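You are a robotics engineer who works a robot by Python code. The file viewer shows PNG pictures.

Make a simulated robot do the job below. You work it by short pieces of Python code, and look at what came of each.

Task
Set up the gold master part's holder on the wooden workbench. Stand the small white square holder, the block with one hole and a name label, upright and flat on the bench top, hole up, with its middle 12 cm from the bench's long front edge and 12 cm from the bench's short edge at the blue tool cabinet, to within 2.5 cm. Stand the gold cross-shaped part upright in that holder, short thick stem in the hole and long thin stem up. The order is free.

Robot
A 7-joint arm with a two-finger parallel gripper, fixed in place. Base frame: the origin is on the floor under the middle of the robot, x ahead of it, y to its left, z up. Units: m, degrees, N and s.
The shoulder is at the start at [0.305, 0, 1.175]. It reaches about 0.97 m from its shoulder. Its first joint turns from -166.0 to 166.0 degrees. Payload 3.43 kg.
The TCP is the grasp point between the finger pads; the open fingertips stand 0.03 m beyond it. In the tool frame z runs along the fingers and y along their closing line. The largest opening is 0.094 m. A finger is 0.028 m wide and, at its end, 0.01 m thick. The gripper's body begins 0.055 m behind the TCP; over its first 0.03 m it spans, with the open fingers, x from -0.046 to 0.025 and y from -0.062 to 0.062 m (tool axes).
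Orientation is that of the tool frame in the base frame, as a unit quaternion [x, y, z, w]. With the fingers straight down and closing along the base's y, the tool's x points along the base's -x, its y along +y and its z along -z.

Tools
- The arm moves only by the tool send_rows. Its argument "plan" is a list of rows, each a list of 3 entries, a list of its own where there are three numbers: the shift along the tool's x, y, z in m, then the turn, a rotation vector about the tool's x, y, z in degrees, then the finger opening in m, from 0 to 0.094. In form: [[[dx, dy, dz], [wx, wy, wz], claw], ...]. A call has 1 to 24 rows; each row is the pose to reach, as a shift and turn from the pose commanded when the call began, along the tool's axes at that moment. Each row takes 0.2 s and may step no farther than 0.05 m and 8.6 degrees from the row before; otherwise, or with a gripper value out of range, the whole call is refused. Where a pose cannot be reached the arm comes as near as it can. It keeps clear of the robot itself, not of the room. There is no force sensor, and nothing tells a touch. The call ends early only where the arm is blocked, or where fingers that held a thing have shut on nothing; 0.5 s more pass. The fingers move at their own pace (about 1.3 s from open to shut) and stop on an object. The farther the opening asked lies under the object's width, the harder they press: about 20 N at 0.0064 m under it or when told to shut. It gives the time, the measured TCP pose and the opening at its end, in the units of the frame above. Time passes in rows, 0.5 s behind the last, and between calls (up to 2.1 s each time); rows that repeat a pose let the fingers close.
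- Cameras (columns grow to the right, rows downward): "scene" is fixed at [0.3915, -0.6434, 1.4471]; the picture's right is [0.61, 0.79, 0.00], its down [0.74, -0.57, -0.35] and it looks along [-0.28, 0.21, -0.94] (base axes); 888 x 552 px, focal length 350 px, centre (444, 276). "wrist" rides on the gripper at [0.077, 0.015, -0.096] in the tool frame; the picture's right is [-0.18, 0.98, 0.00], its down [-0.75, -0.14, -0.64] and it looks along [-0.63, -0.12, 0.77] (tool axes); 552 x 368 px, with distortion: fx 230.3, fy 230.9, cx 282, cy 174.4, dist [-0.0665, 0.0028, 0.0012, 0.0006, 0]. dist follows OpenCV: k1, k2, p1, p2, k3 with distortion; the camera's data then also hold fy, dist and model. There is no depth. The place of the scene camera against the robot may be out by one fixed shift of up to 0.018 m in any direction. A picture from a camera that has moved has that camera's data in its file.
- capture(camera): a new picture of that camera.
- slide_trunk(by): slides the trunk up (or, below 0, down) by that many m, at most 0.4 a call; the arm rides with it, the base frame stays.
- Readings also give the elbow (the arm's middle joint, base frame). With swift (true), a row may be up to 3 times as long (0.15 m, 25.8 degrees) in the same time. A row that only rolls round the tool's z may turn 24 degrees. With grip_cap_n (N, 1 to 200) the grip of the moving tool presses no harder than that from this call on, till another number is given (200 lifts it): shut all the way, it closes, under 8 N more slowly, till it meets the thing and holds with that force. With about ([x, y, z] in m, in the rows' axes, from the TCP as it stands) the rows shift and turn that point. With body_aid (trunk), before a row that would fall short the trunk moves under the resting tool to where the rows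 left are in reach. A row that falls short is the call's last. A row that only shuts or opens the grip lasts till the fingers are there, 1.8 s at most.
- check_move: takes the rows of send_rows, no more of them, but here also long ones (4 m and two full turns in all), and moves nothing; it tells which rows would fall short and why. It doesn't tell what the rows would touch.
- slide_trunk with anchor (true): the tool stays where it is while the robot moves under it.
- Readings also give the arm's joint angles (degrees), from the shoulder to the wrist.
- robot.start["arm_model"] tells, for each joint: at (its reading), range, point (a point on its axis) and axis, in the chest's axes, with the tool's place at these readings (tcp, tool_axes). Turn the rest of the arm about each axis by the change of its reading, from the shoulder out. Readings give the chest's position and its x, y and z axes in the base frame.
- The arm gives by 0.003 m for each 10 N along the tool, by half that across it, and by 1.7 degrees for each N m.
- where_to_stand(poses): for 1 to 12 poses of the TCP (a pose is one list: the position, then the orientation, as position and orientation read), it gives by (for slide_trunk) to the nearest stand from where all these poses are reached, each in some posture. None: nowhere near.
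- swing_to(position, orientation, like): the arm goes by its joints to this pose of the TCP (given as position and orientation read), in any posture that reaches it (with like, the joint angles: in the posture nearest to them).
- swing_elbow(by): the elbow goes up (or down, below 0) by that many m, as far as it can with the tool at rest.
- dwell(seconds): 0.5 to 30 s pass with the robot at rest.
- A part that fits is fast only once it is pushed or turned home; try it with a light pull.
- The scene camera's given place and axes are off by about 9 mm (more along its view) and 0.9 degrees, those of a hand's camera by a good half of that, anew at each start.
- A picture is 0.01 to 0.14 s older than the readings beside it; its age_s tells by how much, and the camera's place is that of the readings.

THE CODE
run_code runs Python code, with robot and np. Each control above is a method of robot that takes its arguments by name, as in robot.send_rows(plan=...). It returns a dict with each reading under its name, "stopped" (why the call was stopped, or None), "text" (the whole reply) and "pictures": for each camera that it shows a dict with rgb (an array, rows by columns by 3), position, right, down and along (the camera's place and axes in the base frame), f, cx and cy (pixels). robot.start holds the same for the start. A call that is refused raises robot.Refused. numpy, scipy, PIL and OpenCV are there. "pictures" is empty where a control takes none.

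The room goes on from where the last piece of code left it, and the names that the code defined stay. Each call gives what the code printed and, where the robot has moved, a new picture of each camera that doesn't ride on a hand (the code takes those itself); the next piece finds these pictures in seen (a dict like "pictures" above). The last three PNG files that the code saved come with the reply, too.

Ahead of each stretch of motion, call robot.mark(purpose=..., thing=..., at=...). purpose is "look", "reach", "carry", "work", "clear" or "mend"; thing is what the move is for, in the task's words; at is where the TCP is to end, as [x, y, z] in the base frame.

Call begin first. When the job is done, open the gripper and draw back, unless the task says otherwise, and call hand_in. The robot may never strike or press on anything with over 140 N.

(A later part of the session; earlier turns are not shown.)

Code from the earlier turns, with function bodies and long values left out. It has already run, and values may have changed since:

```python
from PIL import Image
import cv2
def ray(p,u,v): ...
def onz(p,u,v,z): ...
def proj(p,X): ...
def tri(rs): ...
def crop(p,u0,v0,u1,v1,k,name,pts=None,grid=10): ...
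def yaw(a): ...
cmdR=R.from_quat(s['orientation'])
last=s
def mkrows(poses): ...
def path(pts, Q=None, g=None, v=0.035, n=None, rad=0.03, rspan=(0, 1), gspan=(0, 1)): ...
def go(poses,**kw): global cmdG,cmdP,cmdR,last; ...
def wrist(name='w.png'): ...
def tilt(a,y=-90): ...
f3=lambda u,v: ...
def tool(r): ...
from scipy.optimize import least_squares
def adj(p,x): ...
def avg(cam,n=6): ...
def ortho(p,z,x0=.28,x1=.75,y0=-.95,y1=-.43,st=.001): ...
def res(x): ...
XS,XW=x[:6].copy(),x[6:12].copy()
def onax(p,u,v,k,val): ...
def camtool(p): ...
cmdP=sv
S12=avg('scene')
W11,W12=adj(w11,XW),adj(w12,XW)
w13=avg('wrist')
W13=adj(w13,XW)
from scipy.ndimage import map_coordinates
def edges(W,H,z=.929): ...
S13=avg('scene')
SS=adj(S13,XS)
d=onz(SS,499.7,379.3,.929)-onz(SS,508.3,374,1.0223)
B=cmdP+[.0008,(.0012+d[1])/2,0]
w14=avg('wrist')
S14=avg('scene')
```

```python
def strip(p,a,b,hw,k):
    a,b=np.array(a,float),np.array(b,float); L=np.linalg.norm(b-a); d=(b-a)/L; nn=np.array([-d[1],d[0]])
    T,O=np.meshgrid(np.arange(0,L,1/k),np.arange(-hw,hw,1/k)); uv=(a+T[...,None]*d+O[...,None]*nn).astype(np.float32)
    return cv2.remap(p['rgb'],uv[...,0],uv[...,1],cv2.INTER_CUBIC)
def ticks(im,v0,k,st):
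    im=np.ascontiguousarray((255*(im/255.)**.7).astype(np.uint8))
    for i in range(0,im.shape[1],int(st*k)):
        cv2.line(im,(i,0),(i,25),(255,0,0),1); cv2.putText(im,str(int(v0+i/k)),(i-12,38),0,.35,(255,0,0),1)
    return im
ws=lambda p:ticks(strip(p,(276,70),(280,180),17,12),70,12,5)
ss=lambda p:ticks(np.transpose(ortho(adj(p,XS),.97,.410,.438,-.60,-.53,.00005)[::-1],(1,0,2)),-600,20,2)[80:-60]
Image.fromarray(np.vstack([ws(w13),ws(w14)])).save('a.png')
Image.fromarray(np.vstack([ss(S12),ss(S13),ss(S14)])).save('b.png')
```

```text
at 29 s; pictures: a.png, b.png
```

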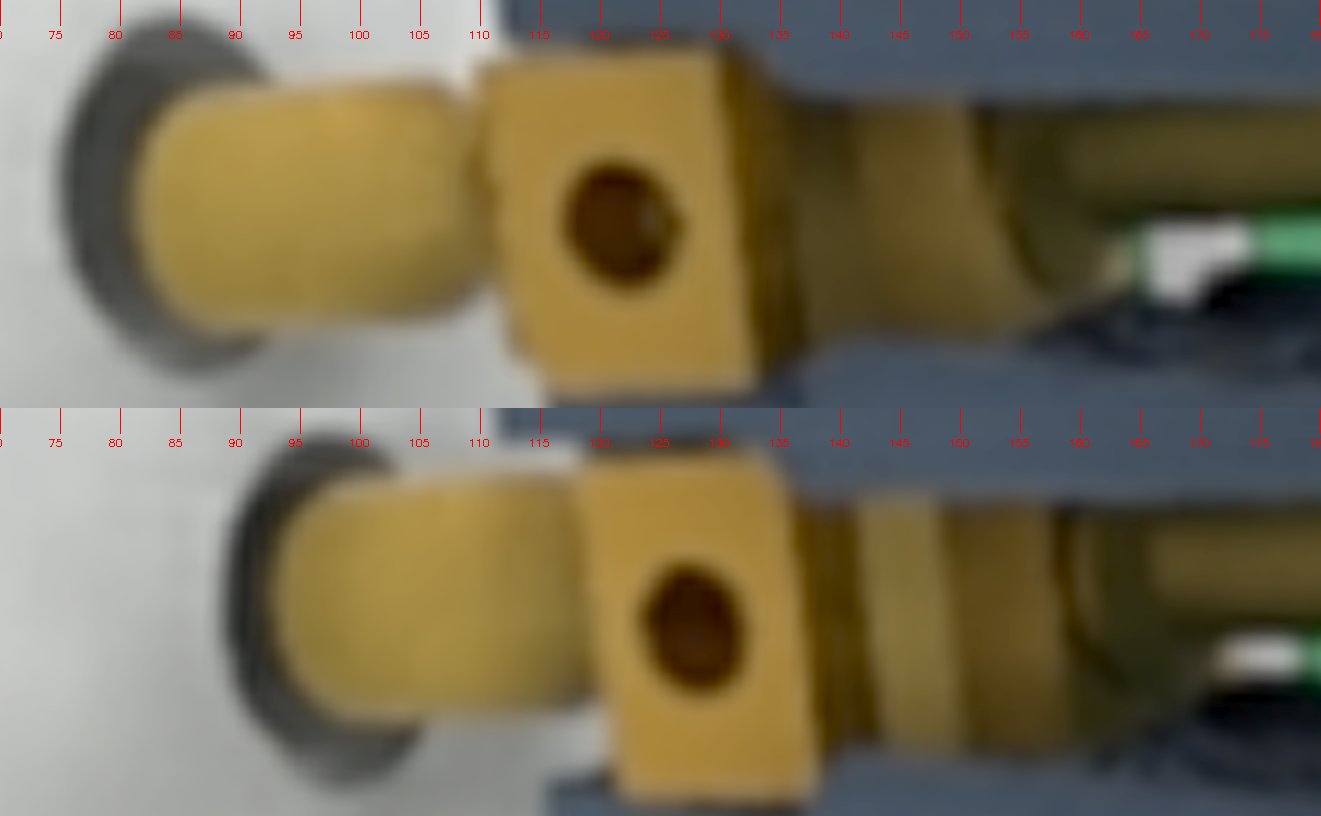

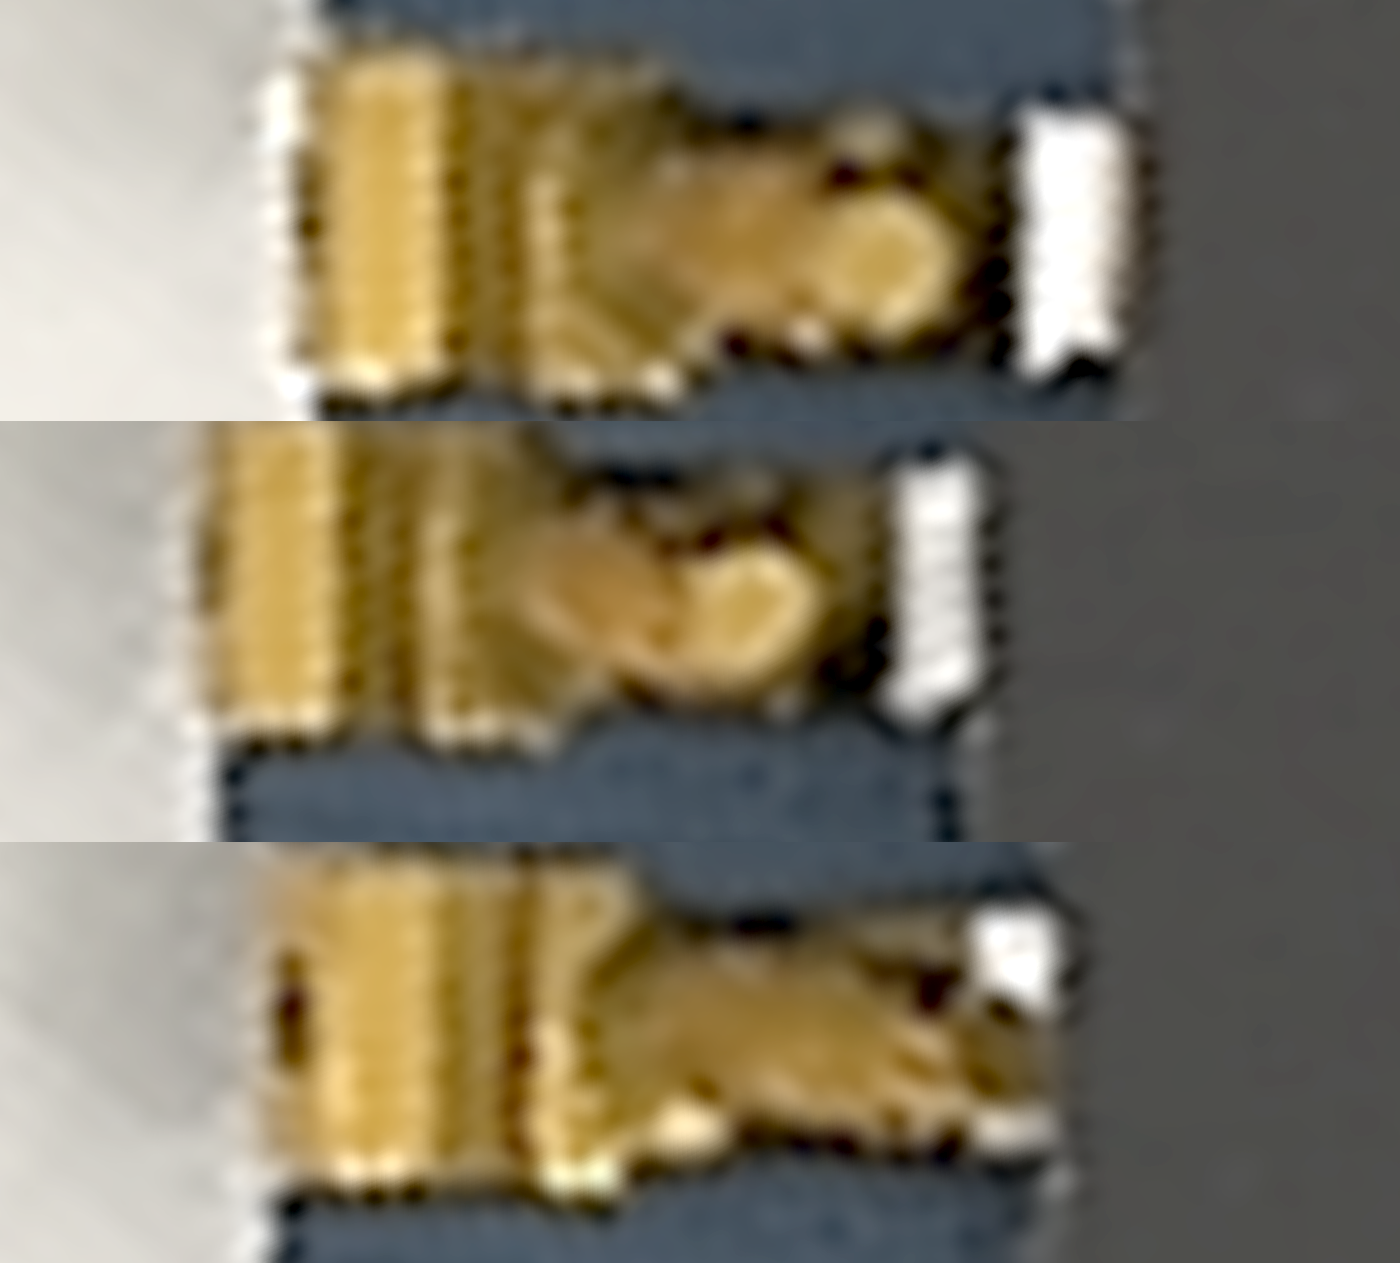

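```python
W14=adj(w14,XW); SS=adj(S14,XS)
uc=lambda v:276+4*(v-70)/110
Hs=onz(SS,499.7,379.3,.929); print('hole (scene)',Hs)
# part frame before the slip, relative to the wrist camera (base axes)
y0=W13['position'][1]-.1272
F=[(.006,81.2,92.6),(.0175,112.7,119.8),(.0175,121.8,127.9),(.0175,131.4,136.8),(.0115,135.6,142.3),(.008,141.8,149.),(.008,151.6,158.2),(.0035,158.8,165.5)]
zs=[onax(W13,uc(a),a,1,y0+y)[2] for y,a,b in F]; z0=zs[2]; print('z',np.array(zs)-z0,'centre',y0,z0)
Fs=[(-.0175,.006,225,320),(-.0115,.006,335,437),(-.008,.016,425,540),(-.0175,0,208,290),(.0175,.006,893,970),(0,.0555,750,1030)]
cs=SS['position']; so=lambda y,z: cs[1]+(y-cs[1])*(cs[2]-.97)/(cs[2]-z)
print('scene y before',[round(cs[1]+(-.6+a/2e4-cs[1])*(cs[2]-z0-z)/(cs[2]-.97)-y,4) for y,z,a,b in Fs])
def rs(x,tipw):
    th,dy,dz,b_=x; r=[]
    T=lambda y,z:(y0+dy+y*np.cos(th)+z*np.sin(th),z0+dz-y*np.sin(th)+z*np.cos(th))
    for (y,a,b),z in zip(F,zs): r.append((proj(W14,np.array([.4235,*T(y,z-z0)]))[0,1]-b)/.3)
    for y,z,a,b in Fs: r.append((so(*T(y,z))-so(y0+y,z0+z)+b_-(b-a)/2e4)/(.0003 if z<.05 else tipw))
    return r+[b_/.001]
for tw in (1,.001):
    so_=least_squares(rs,[.1,0,0,0],args=(tw,),x_scale=[.1,.001,.001,.001]); print(np.degrees(so_.x[0]),so_.x[1:],np.round(so_.fun,1))
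th,dy,dz,b_=so_.x; Ls=z0-zs[0]
print('stem end before',y0,zs[0],'now',y0+dy-Ls*np.sin(th),z0+dz-Ls*np.cos(th))
for z in (.927,.928,.929,.930):
    e=edges(W14,[.4245,-.571],z); wd=e['-x']+e['+x']; print(z,wd,.4245+(e['+x']-e['-x'])/2,-.571-e['-y']+wd/2,onz(W14,277.2,98,z))
```

```text
hole (scene) [ 0.4226 -0.5698  0.929 ]
z [-0.0393 -0.006   0.      0.0061  0.0053  0.0074  0.0137  0.0162] centre -0.5761810113791439 0.9673385851398578
scene y before [np.float64(-0.5717), np.float64(-0.5722), np.float64(-0.5728), np.float64(-0.5717), np.float64(-0.5735), np.float64(-0.5725)]
7.537198385712422 [ 0.0043 -0.0016 -0.0004] [ 0.  -0.3  0.9  1.3 -0.6 -1.4 -0.6  0.6  0.6 -1.1  1.2 -0.1 -0.5 -0.
 -0.4]
7.758091715471989 [ 0.0045 -0.0014 -0.0007] [ 0.4 -0.5  0.7  1.1 -0.6 -1.4 -0.5  0.8  0.7 -1.   1.4 -0.  -0.4 -1.6
 -0.7]
stem end before -0.5761810113791439 0.9280543999968897 now -0.5769502351907755 0.9270020772520243
0.927 0.07010000000000001 0.42355 -0.5742499999999999 [ 0.4233 -0.5757  0.927 ]
0.928 0.0694 0.42369999999999997 -0.5735 [ 0.4234 -0.5744  0.928 ]
0.929 0.0688 0.4238 -0.5724 [ 0.4235 -0.5731  0.929 ]
0.93 0.068 0.424 -0.5711999999999999 [ 0.4237 -0.5718  0.93  ]
at 29 s; pictures: none, as the robot has not moved
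```

```python
QI=tilt(21.5); a0=cmdP.copy(); B=np.array([.4214,-.5637,.9865])
robot.mark(purpose='mend',thing='gold cross-shaped part',at=list(map(float,B)))
pl=[(np.array([a0[0]+(B[0]-a0[0])*f,a0[1]+(B[1]-a0[1])*f,z]),tilt(30-8.5*f),0.) for f,z in ((0,.976),(.1,.983),(.4,.9865),(.75,.9875),(.95,.987),(1,.9865))]
go(pl)
def look():
    w=avg('wrist'); S=avg('scene'); W=adj(w,XW); print('cam tcp',camtool(w)[0])
    e=edges(W,[.4245,-.572],.928); wd=e['-x']+e['+x']; h=np.array([.4245+(e['+x']-e['-x'])/2,-.572-e['-y']+wd/2,.928])
    rel=(h-W['position'])*.0695/wd; print('width',wd,'hole rel cam',h-W['position'],'scaled',rel)
    M=np.stack([W['right'],W['down'],W['along']],1); print('stem end rel cam',M@EC,'offset',rel-M@EC)
    crop(w,230,55,320,165,10,'a.png',grid=5); crop(S,460,340,545,420,11,'b.png',grid=5)
    Image.fromarray(np.vstack([ws(w),ss(S)[:,:ws(w).shape[1]]])).save('c.png')
    return w,S
E14=np.array([onax(W14,278.4,100,1,-.577)[0],-.577,.927]); EC=np.stack([W14['right'],W14['down'],W14['along']],0)@(E14-W14['position'])
w15,S15=look()
```

```text
time: 30.8
position: [0.4219, -0.5637, 0.9871]
orientation: [0.695, 0.695, -0.132, 0.131]
opening: 0.0157
joint angles: [26.3, 98.2, 95.9, 109.9, 100.6, 67.2, 130.3]
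elbow: [0.6416, -0.2099, 1.2278]
joints allow a turn about the tool's z of: [40.0, -320.0]
trunk travel left (down, up): [-0.29, 0.2]
chest position: [0.3062, -0.0013, 1.1721]
chest axes: [[1.0, 0.0001, -0.0014], [-0.0001, 1.0, 0.0007], [0.0014, -0.0007, 1.0]]
err [0.0005 0.     0.0006] [ 0.0716  0.0796 -0.0151]
cam tcp [ 0.4229 -0.5639  0.9888]
width 0.0701 hole rel cam [-0.0147 -0.1149 -0.1283] scaled [-0.0145 -0.1139 -0.1272]
stem end rel cam [-0.0146 -0.1142 -0.1232] offset [ 0.      0.0003 -0.004 ]
at 31 s; pictures: scene, a.png, b.png, c.png
```

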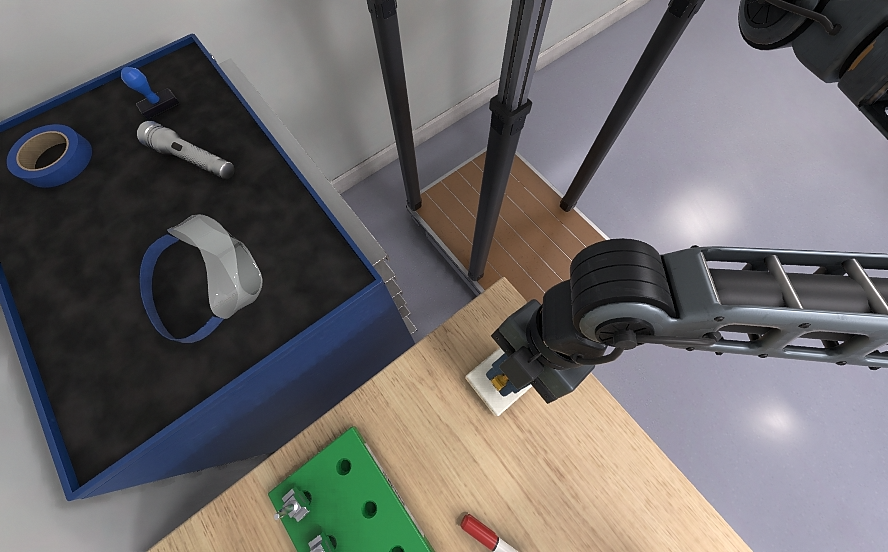

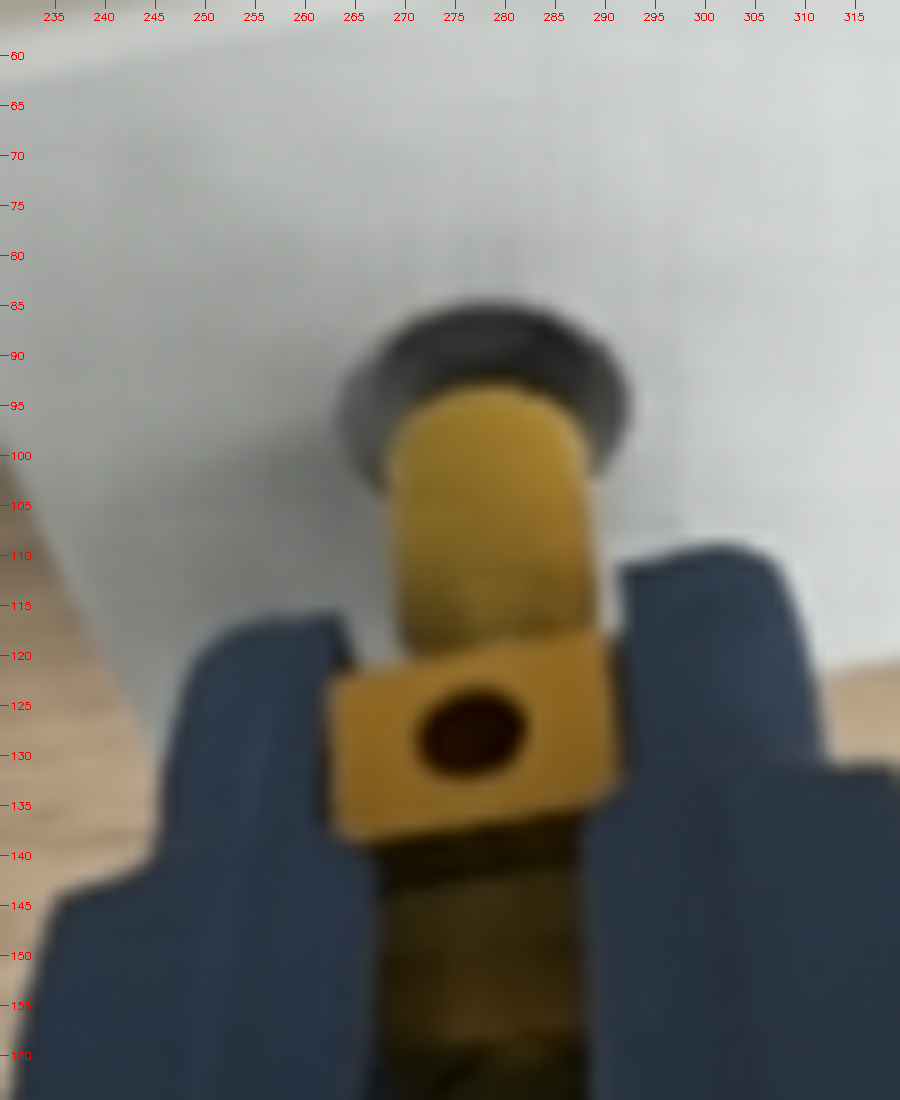

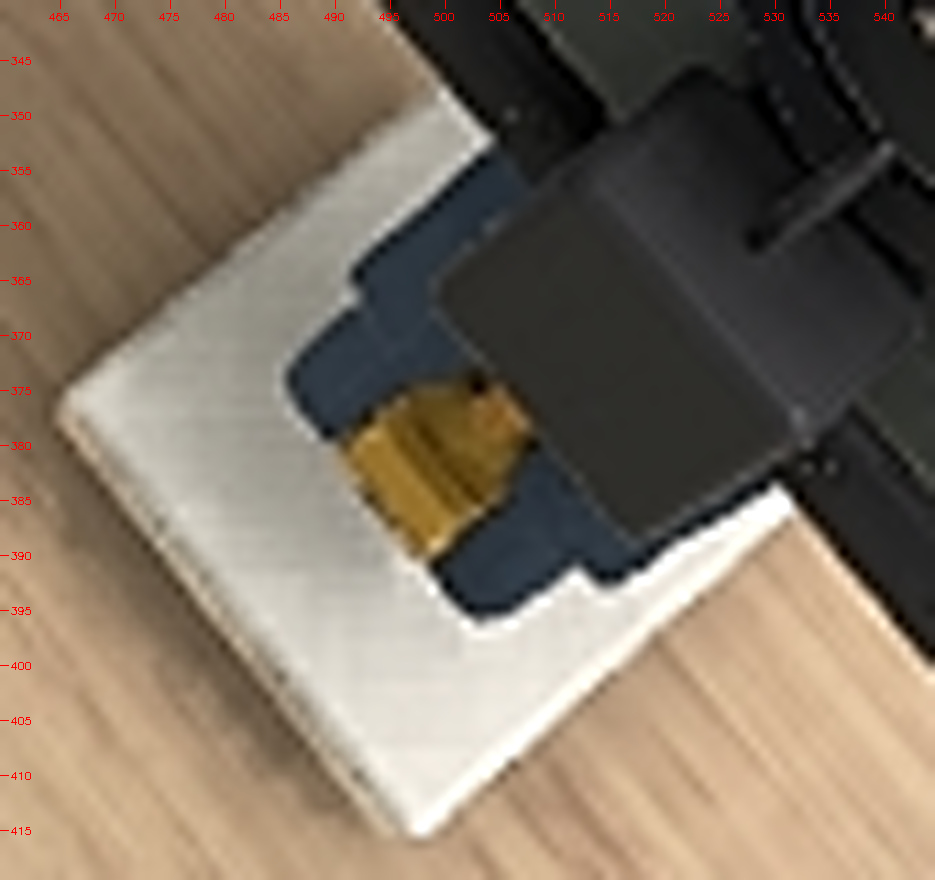

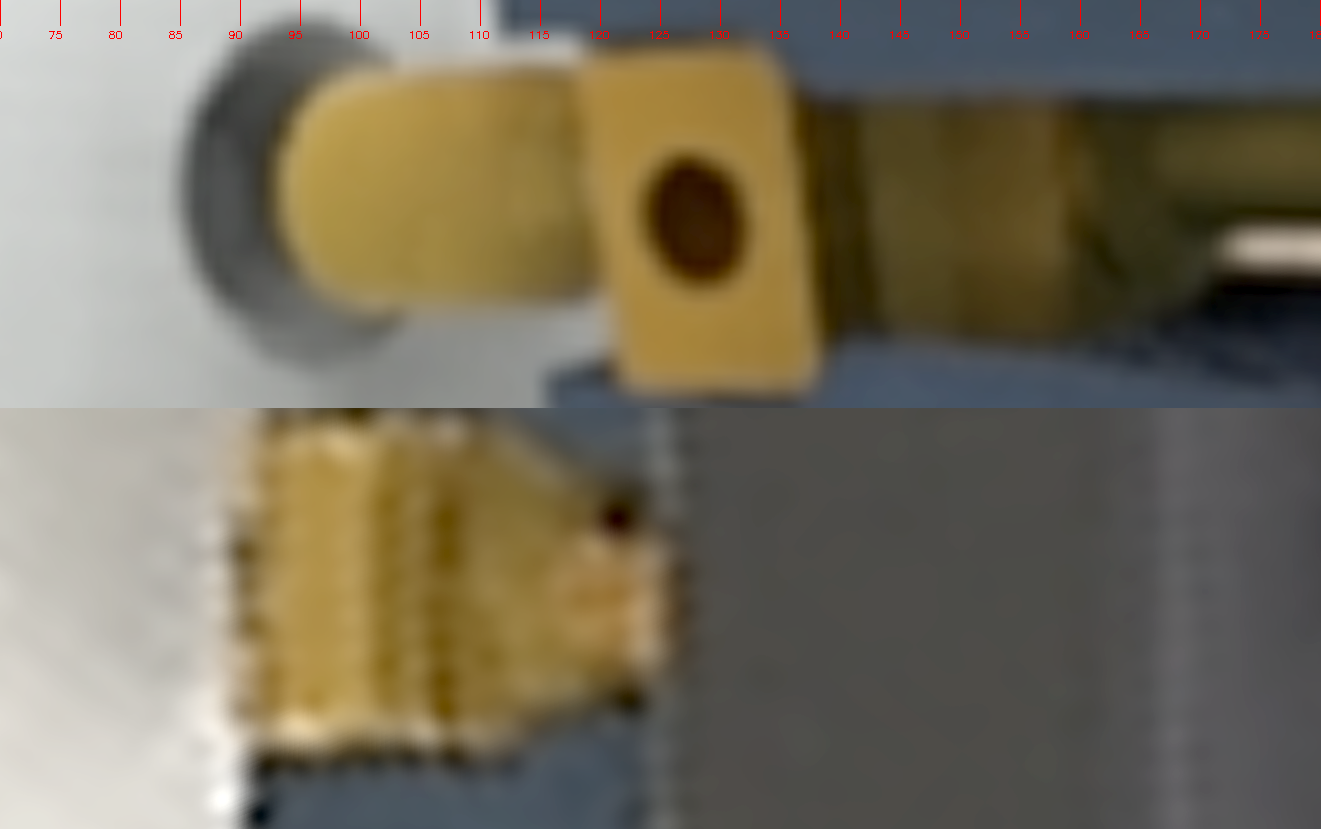

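```python
B=cmdP+[0,.0006,0]
robot.mark(purpose='carry',thing='gold cross-shaped part',at=[.4214,-.563,.966])
go([(B+[0,0,-dz],cmdR,0.) for dz in (.002,.005,.008,.0095)])
w16,S16=look()
```

```text
time: 31.7
position: [0.4233, -0.5622, 0.9783]
orientation: [0.695, 0.694, -0.132, 0.131]
opening: 0.0157
joint angles: [26.3, 97.5, 96.7, 110.0, 101.6, 66.7, 130.0]
elbow: [0.6439, -0.2125, 1.2215]
joints allow a turn about the tool's z of: [40.0, -330.0]
trunk travel left (down, up): [-0.29, 0.2]
chest position: [0.3062, -0.0013, 1.1721]
chest axes: [[1.0, 0.0, -0.0014], [0.0, 1.0, 0.0007], [0.0014, -0.0007, 1.0]]
err [0.0019 0.0009 0.0013] [ 0.0565  0.0645 -0.0948]
cam tcp [ 0.4233 -0.5648  0.9789]
width 0.0698 hole rel cam [-0.0146 -0.1073 -0.1184] scaled [-0.0146 -0.1069 -0.1179]
stem end rel cam [-0.0144 -0.1142 -0.1233] offset [-0.0001  0.0073  0.0054]
at 32 s; pictures: scene, a.png, b.png, c.png
```

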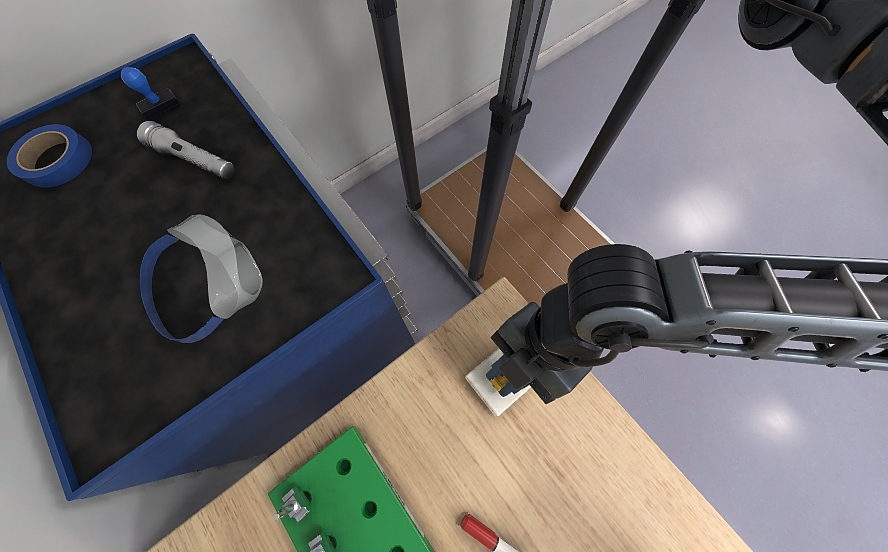

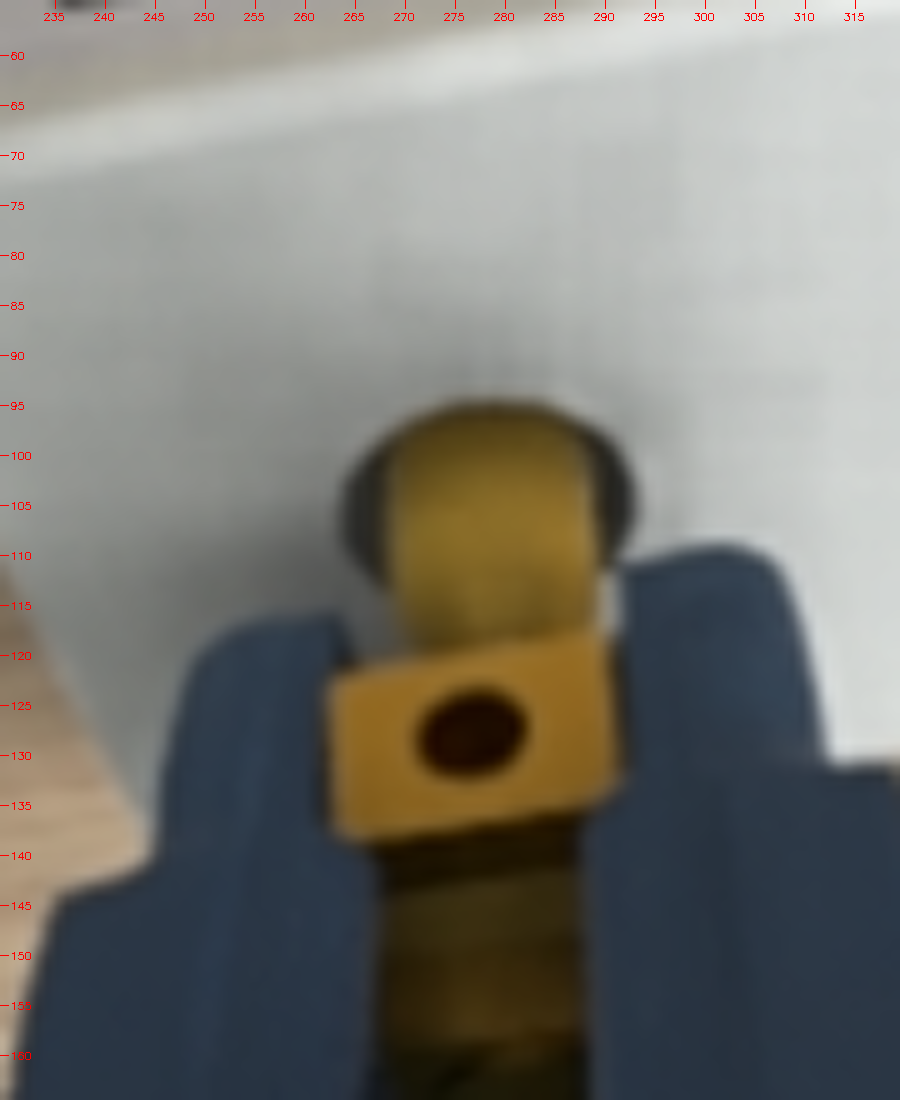

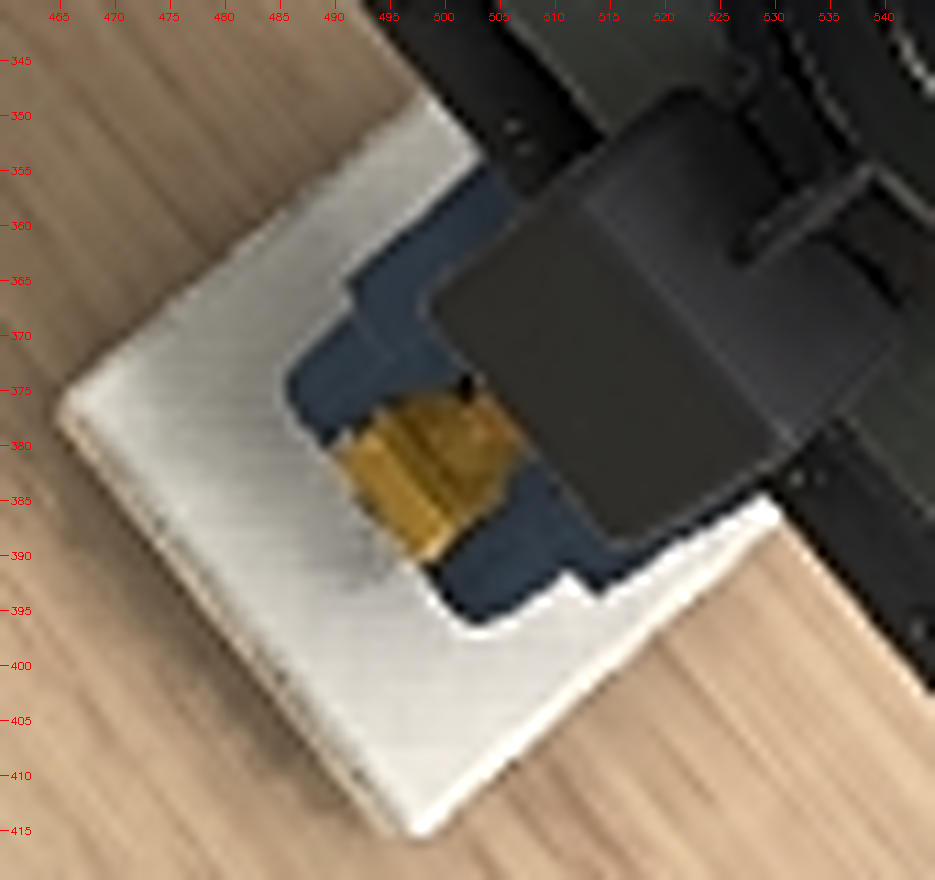

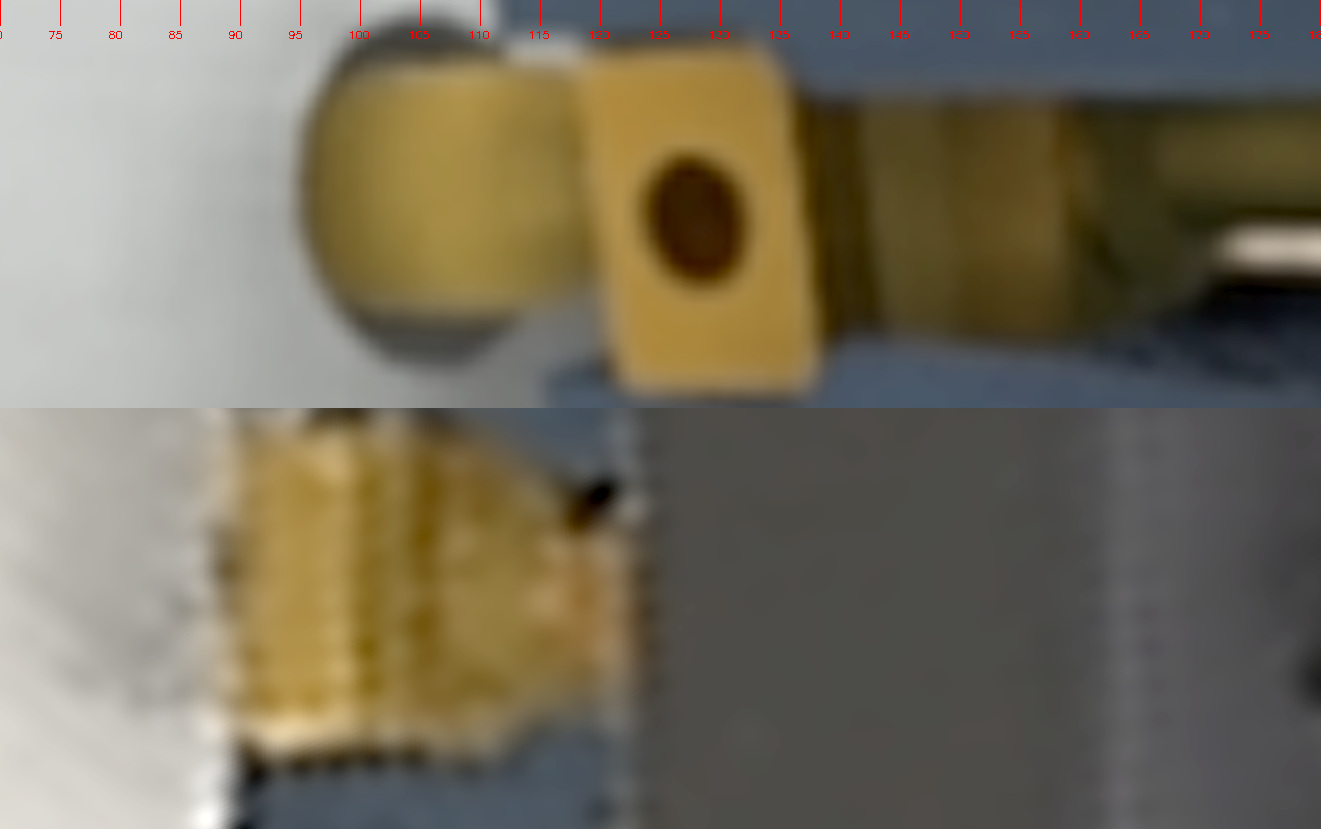

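```python
W=adj(w16,XW); rel=onz(W,278.5,105.5,.9285)-W['position']; print(rel); assert abs(rel[1]+.1142)<.002
B=cmdP+[0,.0003,0]
go([(B+[0,0,-dz],cmdR,0.) for dz in (.002,.005,.008,.0105,.0125)])
w17,S17=look()
```

```text
[-0.0148 -0.1151 -0.1179]
time: 33.1
position: [0.4222, -0.5619, 0.9682]
orientation: [0.695, 0.694, -0.132, 0.131]
opening: 0.0157
joint angles: [26.4, 96.7, 97.7, 110.0, 102.9, 66.0, 129.6]
elbow: [0.647, -0.211, 1.2175]
joints allow a turn about the tool's z of: [40.0, -330.0]
trunk travel left (down, up): [-0.29, 0.2]
chest position: [0.3061, -0.0013, 1.1721]
chest axes: [[1.0, 0.0, -0.0014], [0.0, 1.0, 0.0007], [0.0014, -0.0007, 1.0]]
err [0.0008 0.0009 0.0037] [ 0.0565  0.0645 -0.0948]
cam tcp [ 0.4222 -0.5637  0.9666]
width 0.0689 hole rel cam [-0.0143 -0.1128 -0.106 ] scaled [-0.0144 -0.1138 -0.107 ]
stem end rel cam [-0.0145 -0.1144 -0.1231] offset [0.0001 0.0006 0.0161]
at 33 s; pictures: scene, a.png, b.png, c.png
```

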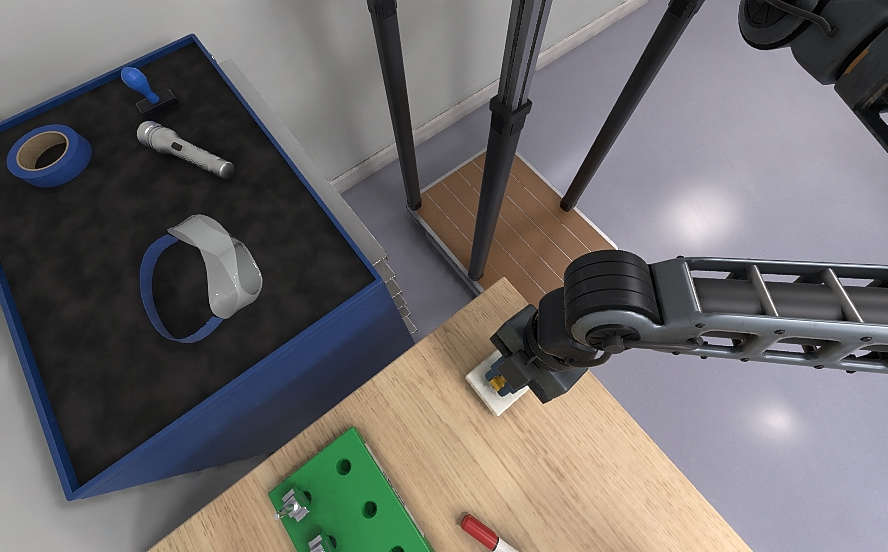

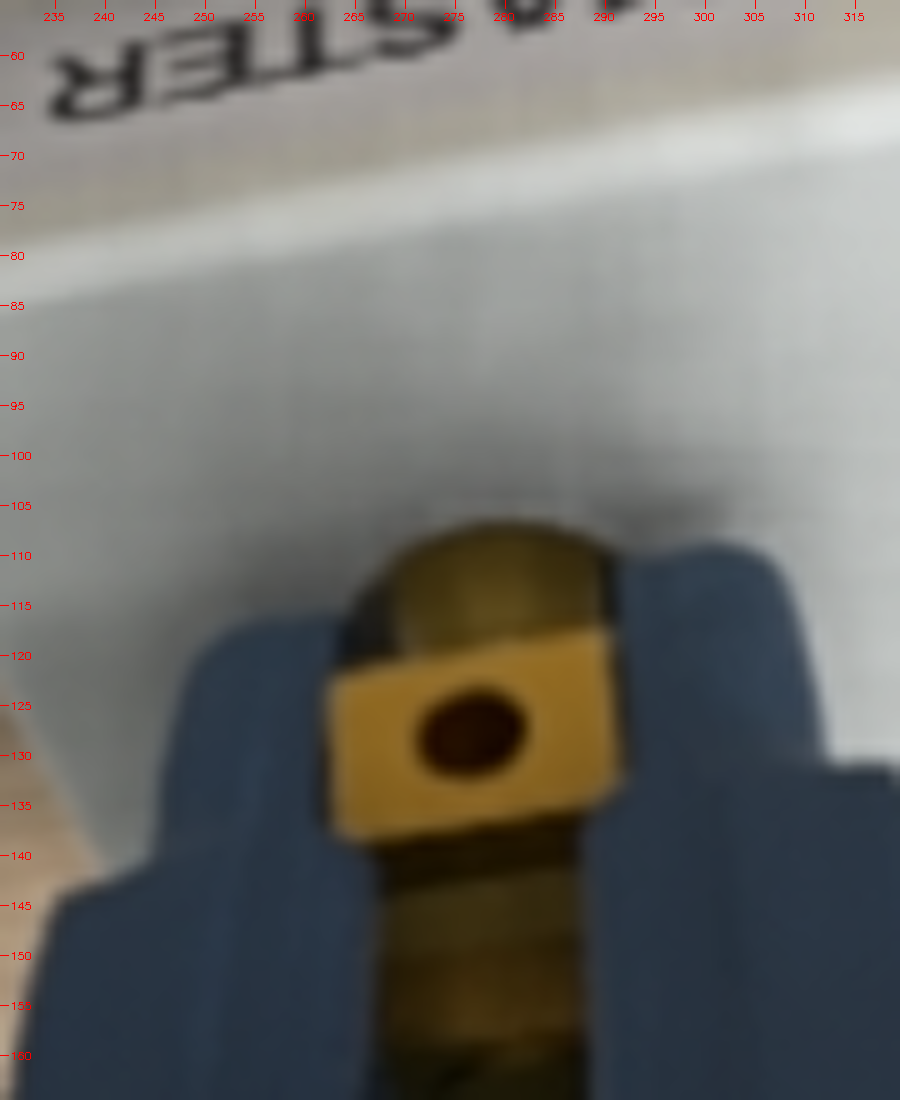

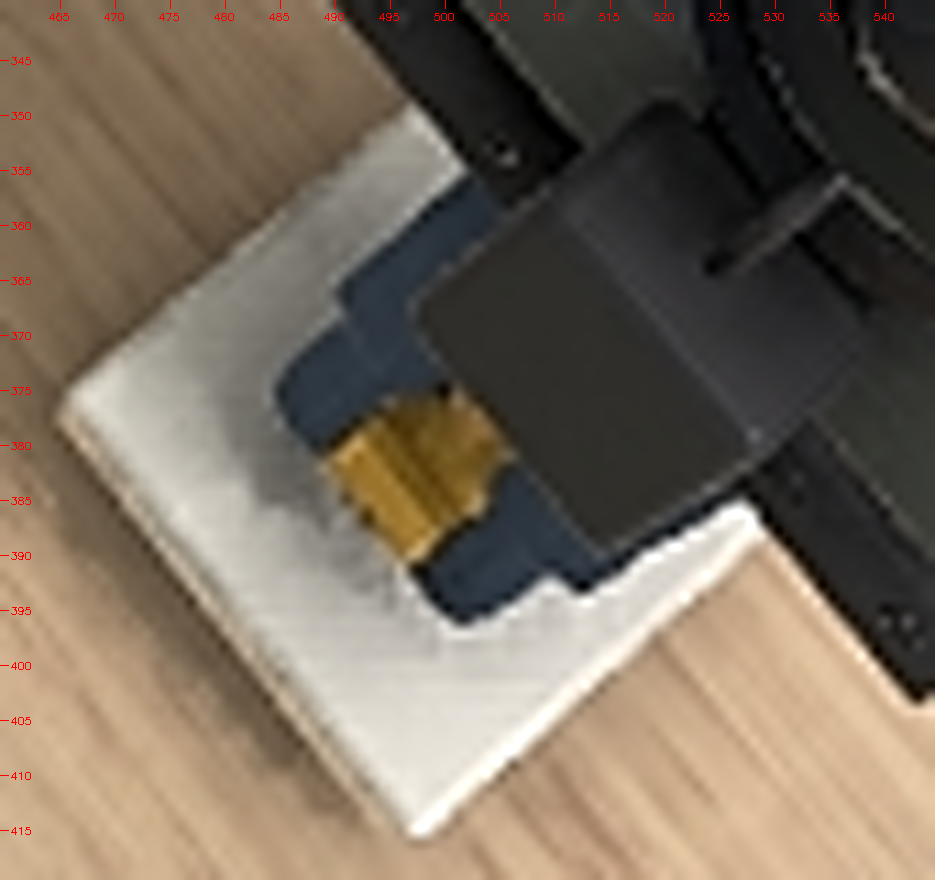

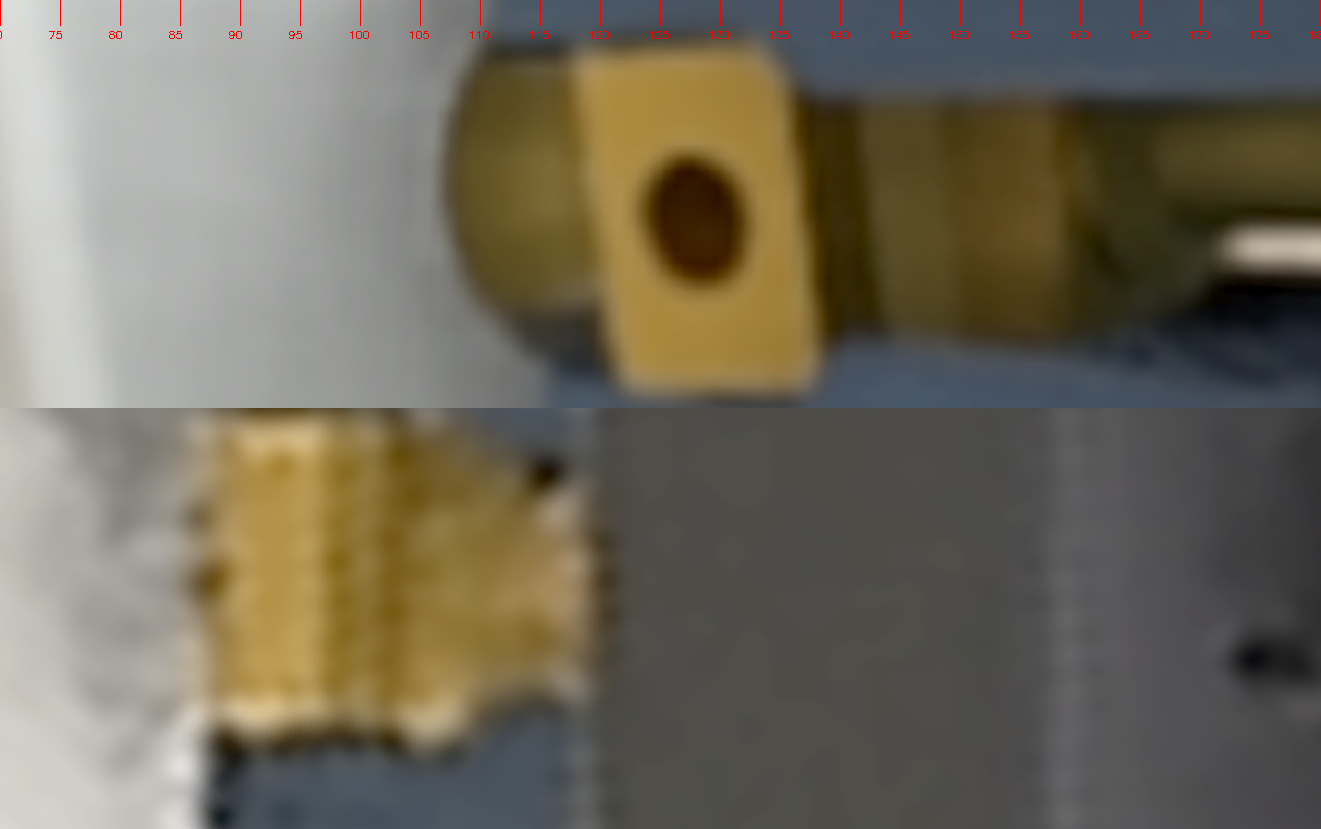

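```python
B=cmdP+[0,0,-.002]
go([(B,cmdR,0.)])
robot.mark(purpose='clear',thing='gold cross-shaped part',at=[.4214,-.49,1.075])
go([(B,cmdR,.055)])
w18=avg('wrist'); S18=avg('scene')
Image.fromarray(w18['rgb']).resize((1656,1104),Image.LANCZOS).save('w.png')
crop(S18,460,340,545,420,11,'b.png',grid=5)
Image.fromarray(np.vstack([ws(w17),ws(w18)])).save('c.png')
```

```text
time: 33.5
position: [0.4223, -0.5618, 0.968]
orientation: [0.695, 0.694, -0.133, 0.132]
opening: 0.0157
joint angles: [26.3, 96.6, 97.7, 110.1, 103.0, 66.0, 129.6]
elbow: [0.6465, -0.2115, 1.2174]
joints allow a turn about the tool's z of: [40.0, -330.0]
trunk travel left (down, up): [-0.29, 0.2]
chest position: [0.306, -0.0011, 1.1722]
chest axes: [[1.0, 0.0, -0.0013], [0.0, 1.0, 0.0005], [0.0013, -0.0005, 1.0]]
err [0.0009 0.001  0.0055] [-0.1027  0.0645 -0.0947]
time: 34.5
position: [0.4225, -0.5626, 0.9638]
orientation: [0.695, 0.694, -0.134, 0.131]
opening: 0.0549
joint angles: [26.4, 96.4, 98.0, 110.1, 103.4, 65.8, 129.5]
elbow: [0.6471, -0.2141, 1.2129]
joints allow a turn about the tool's z of: [40.0, -330.0]
trunk travel left (down, up): [-0.29, 0.2]
chest position: [0.3062, -0.0013, 1.172]
chest axes: [[1.0, 0.0, -0.0014], [0.0, 1.0, 0.0007], [0.0014, -0.0007, 1.0]]
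err [0.0011 0.0002 0.0013] [-0.1027  0.2237 -0.125 ]
at 35 s; pictures: scene, w.png, b.png, c.png
```

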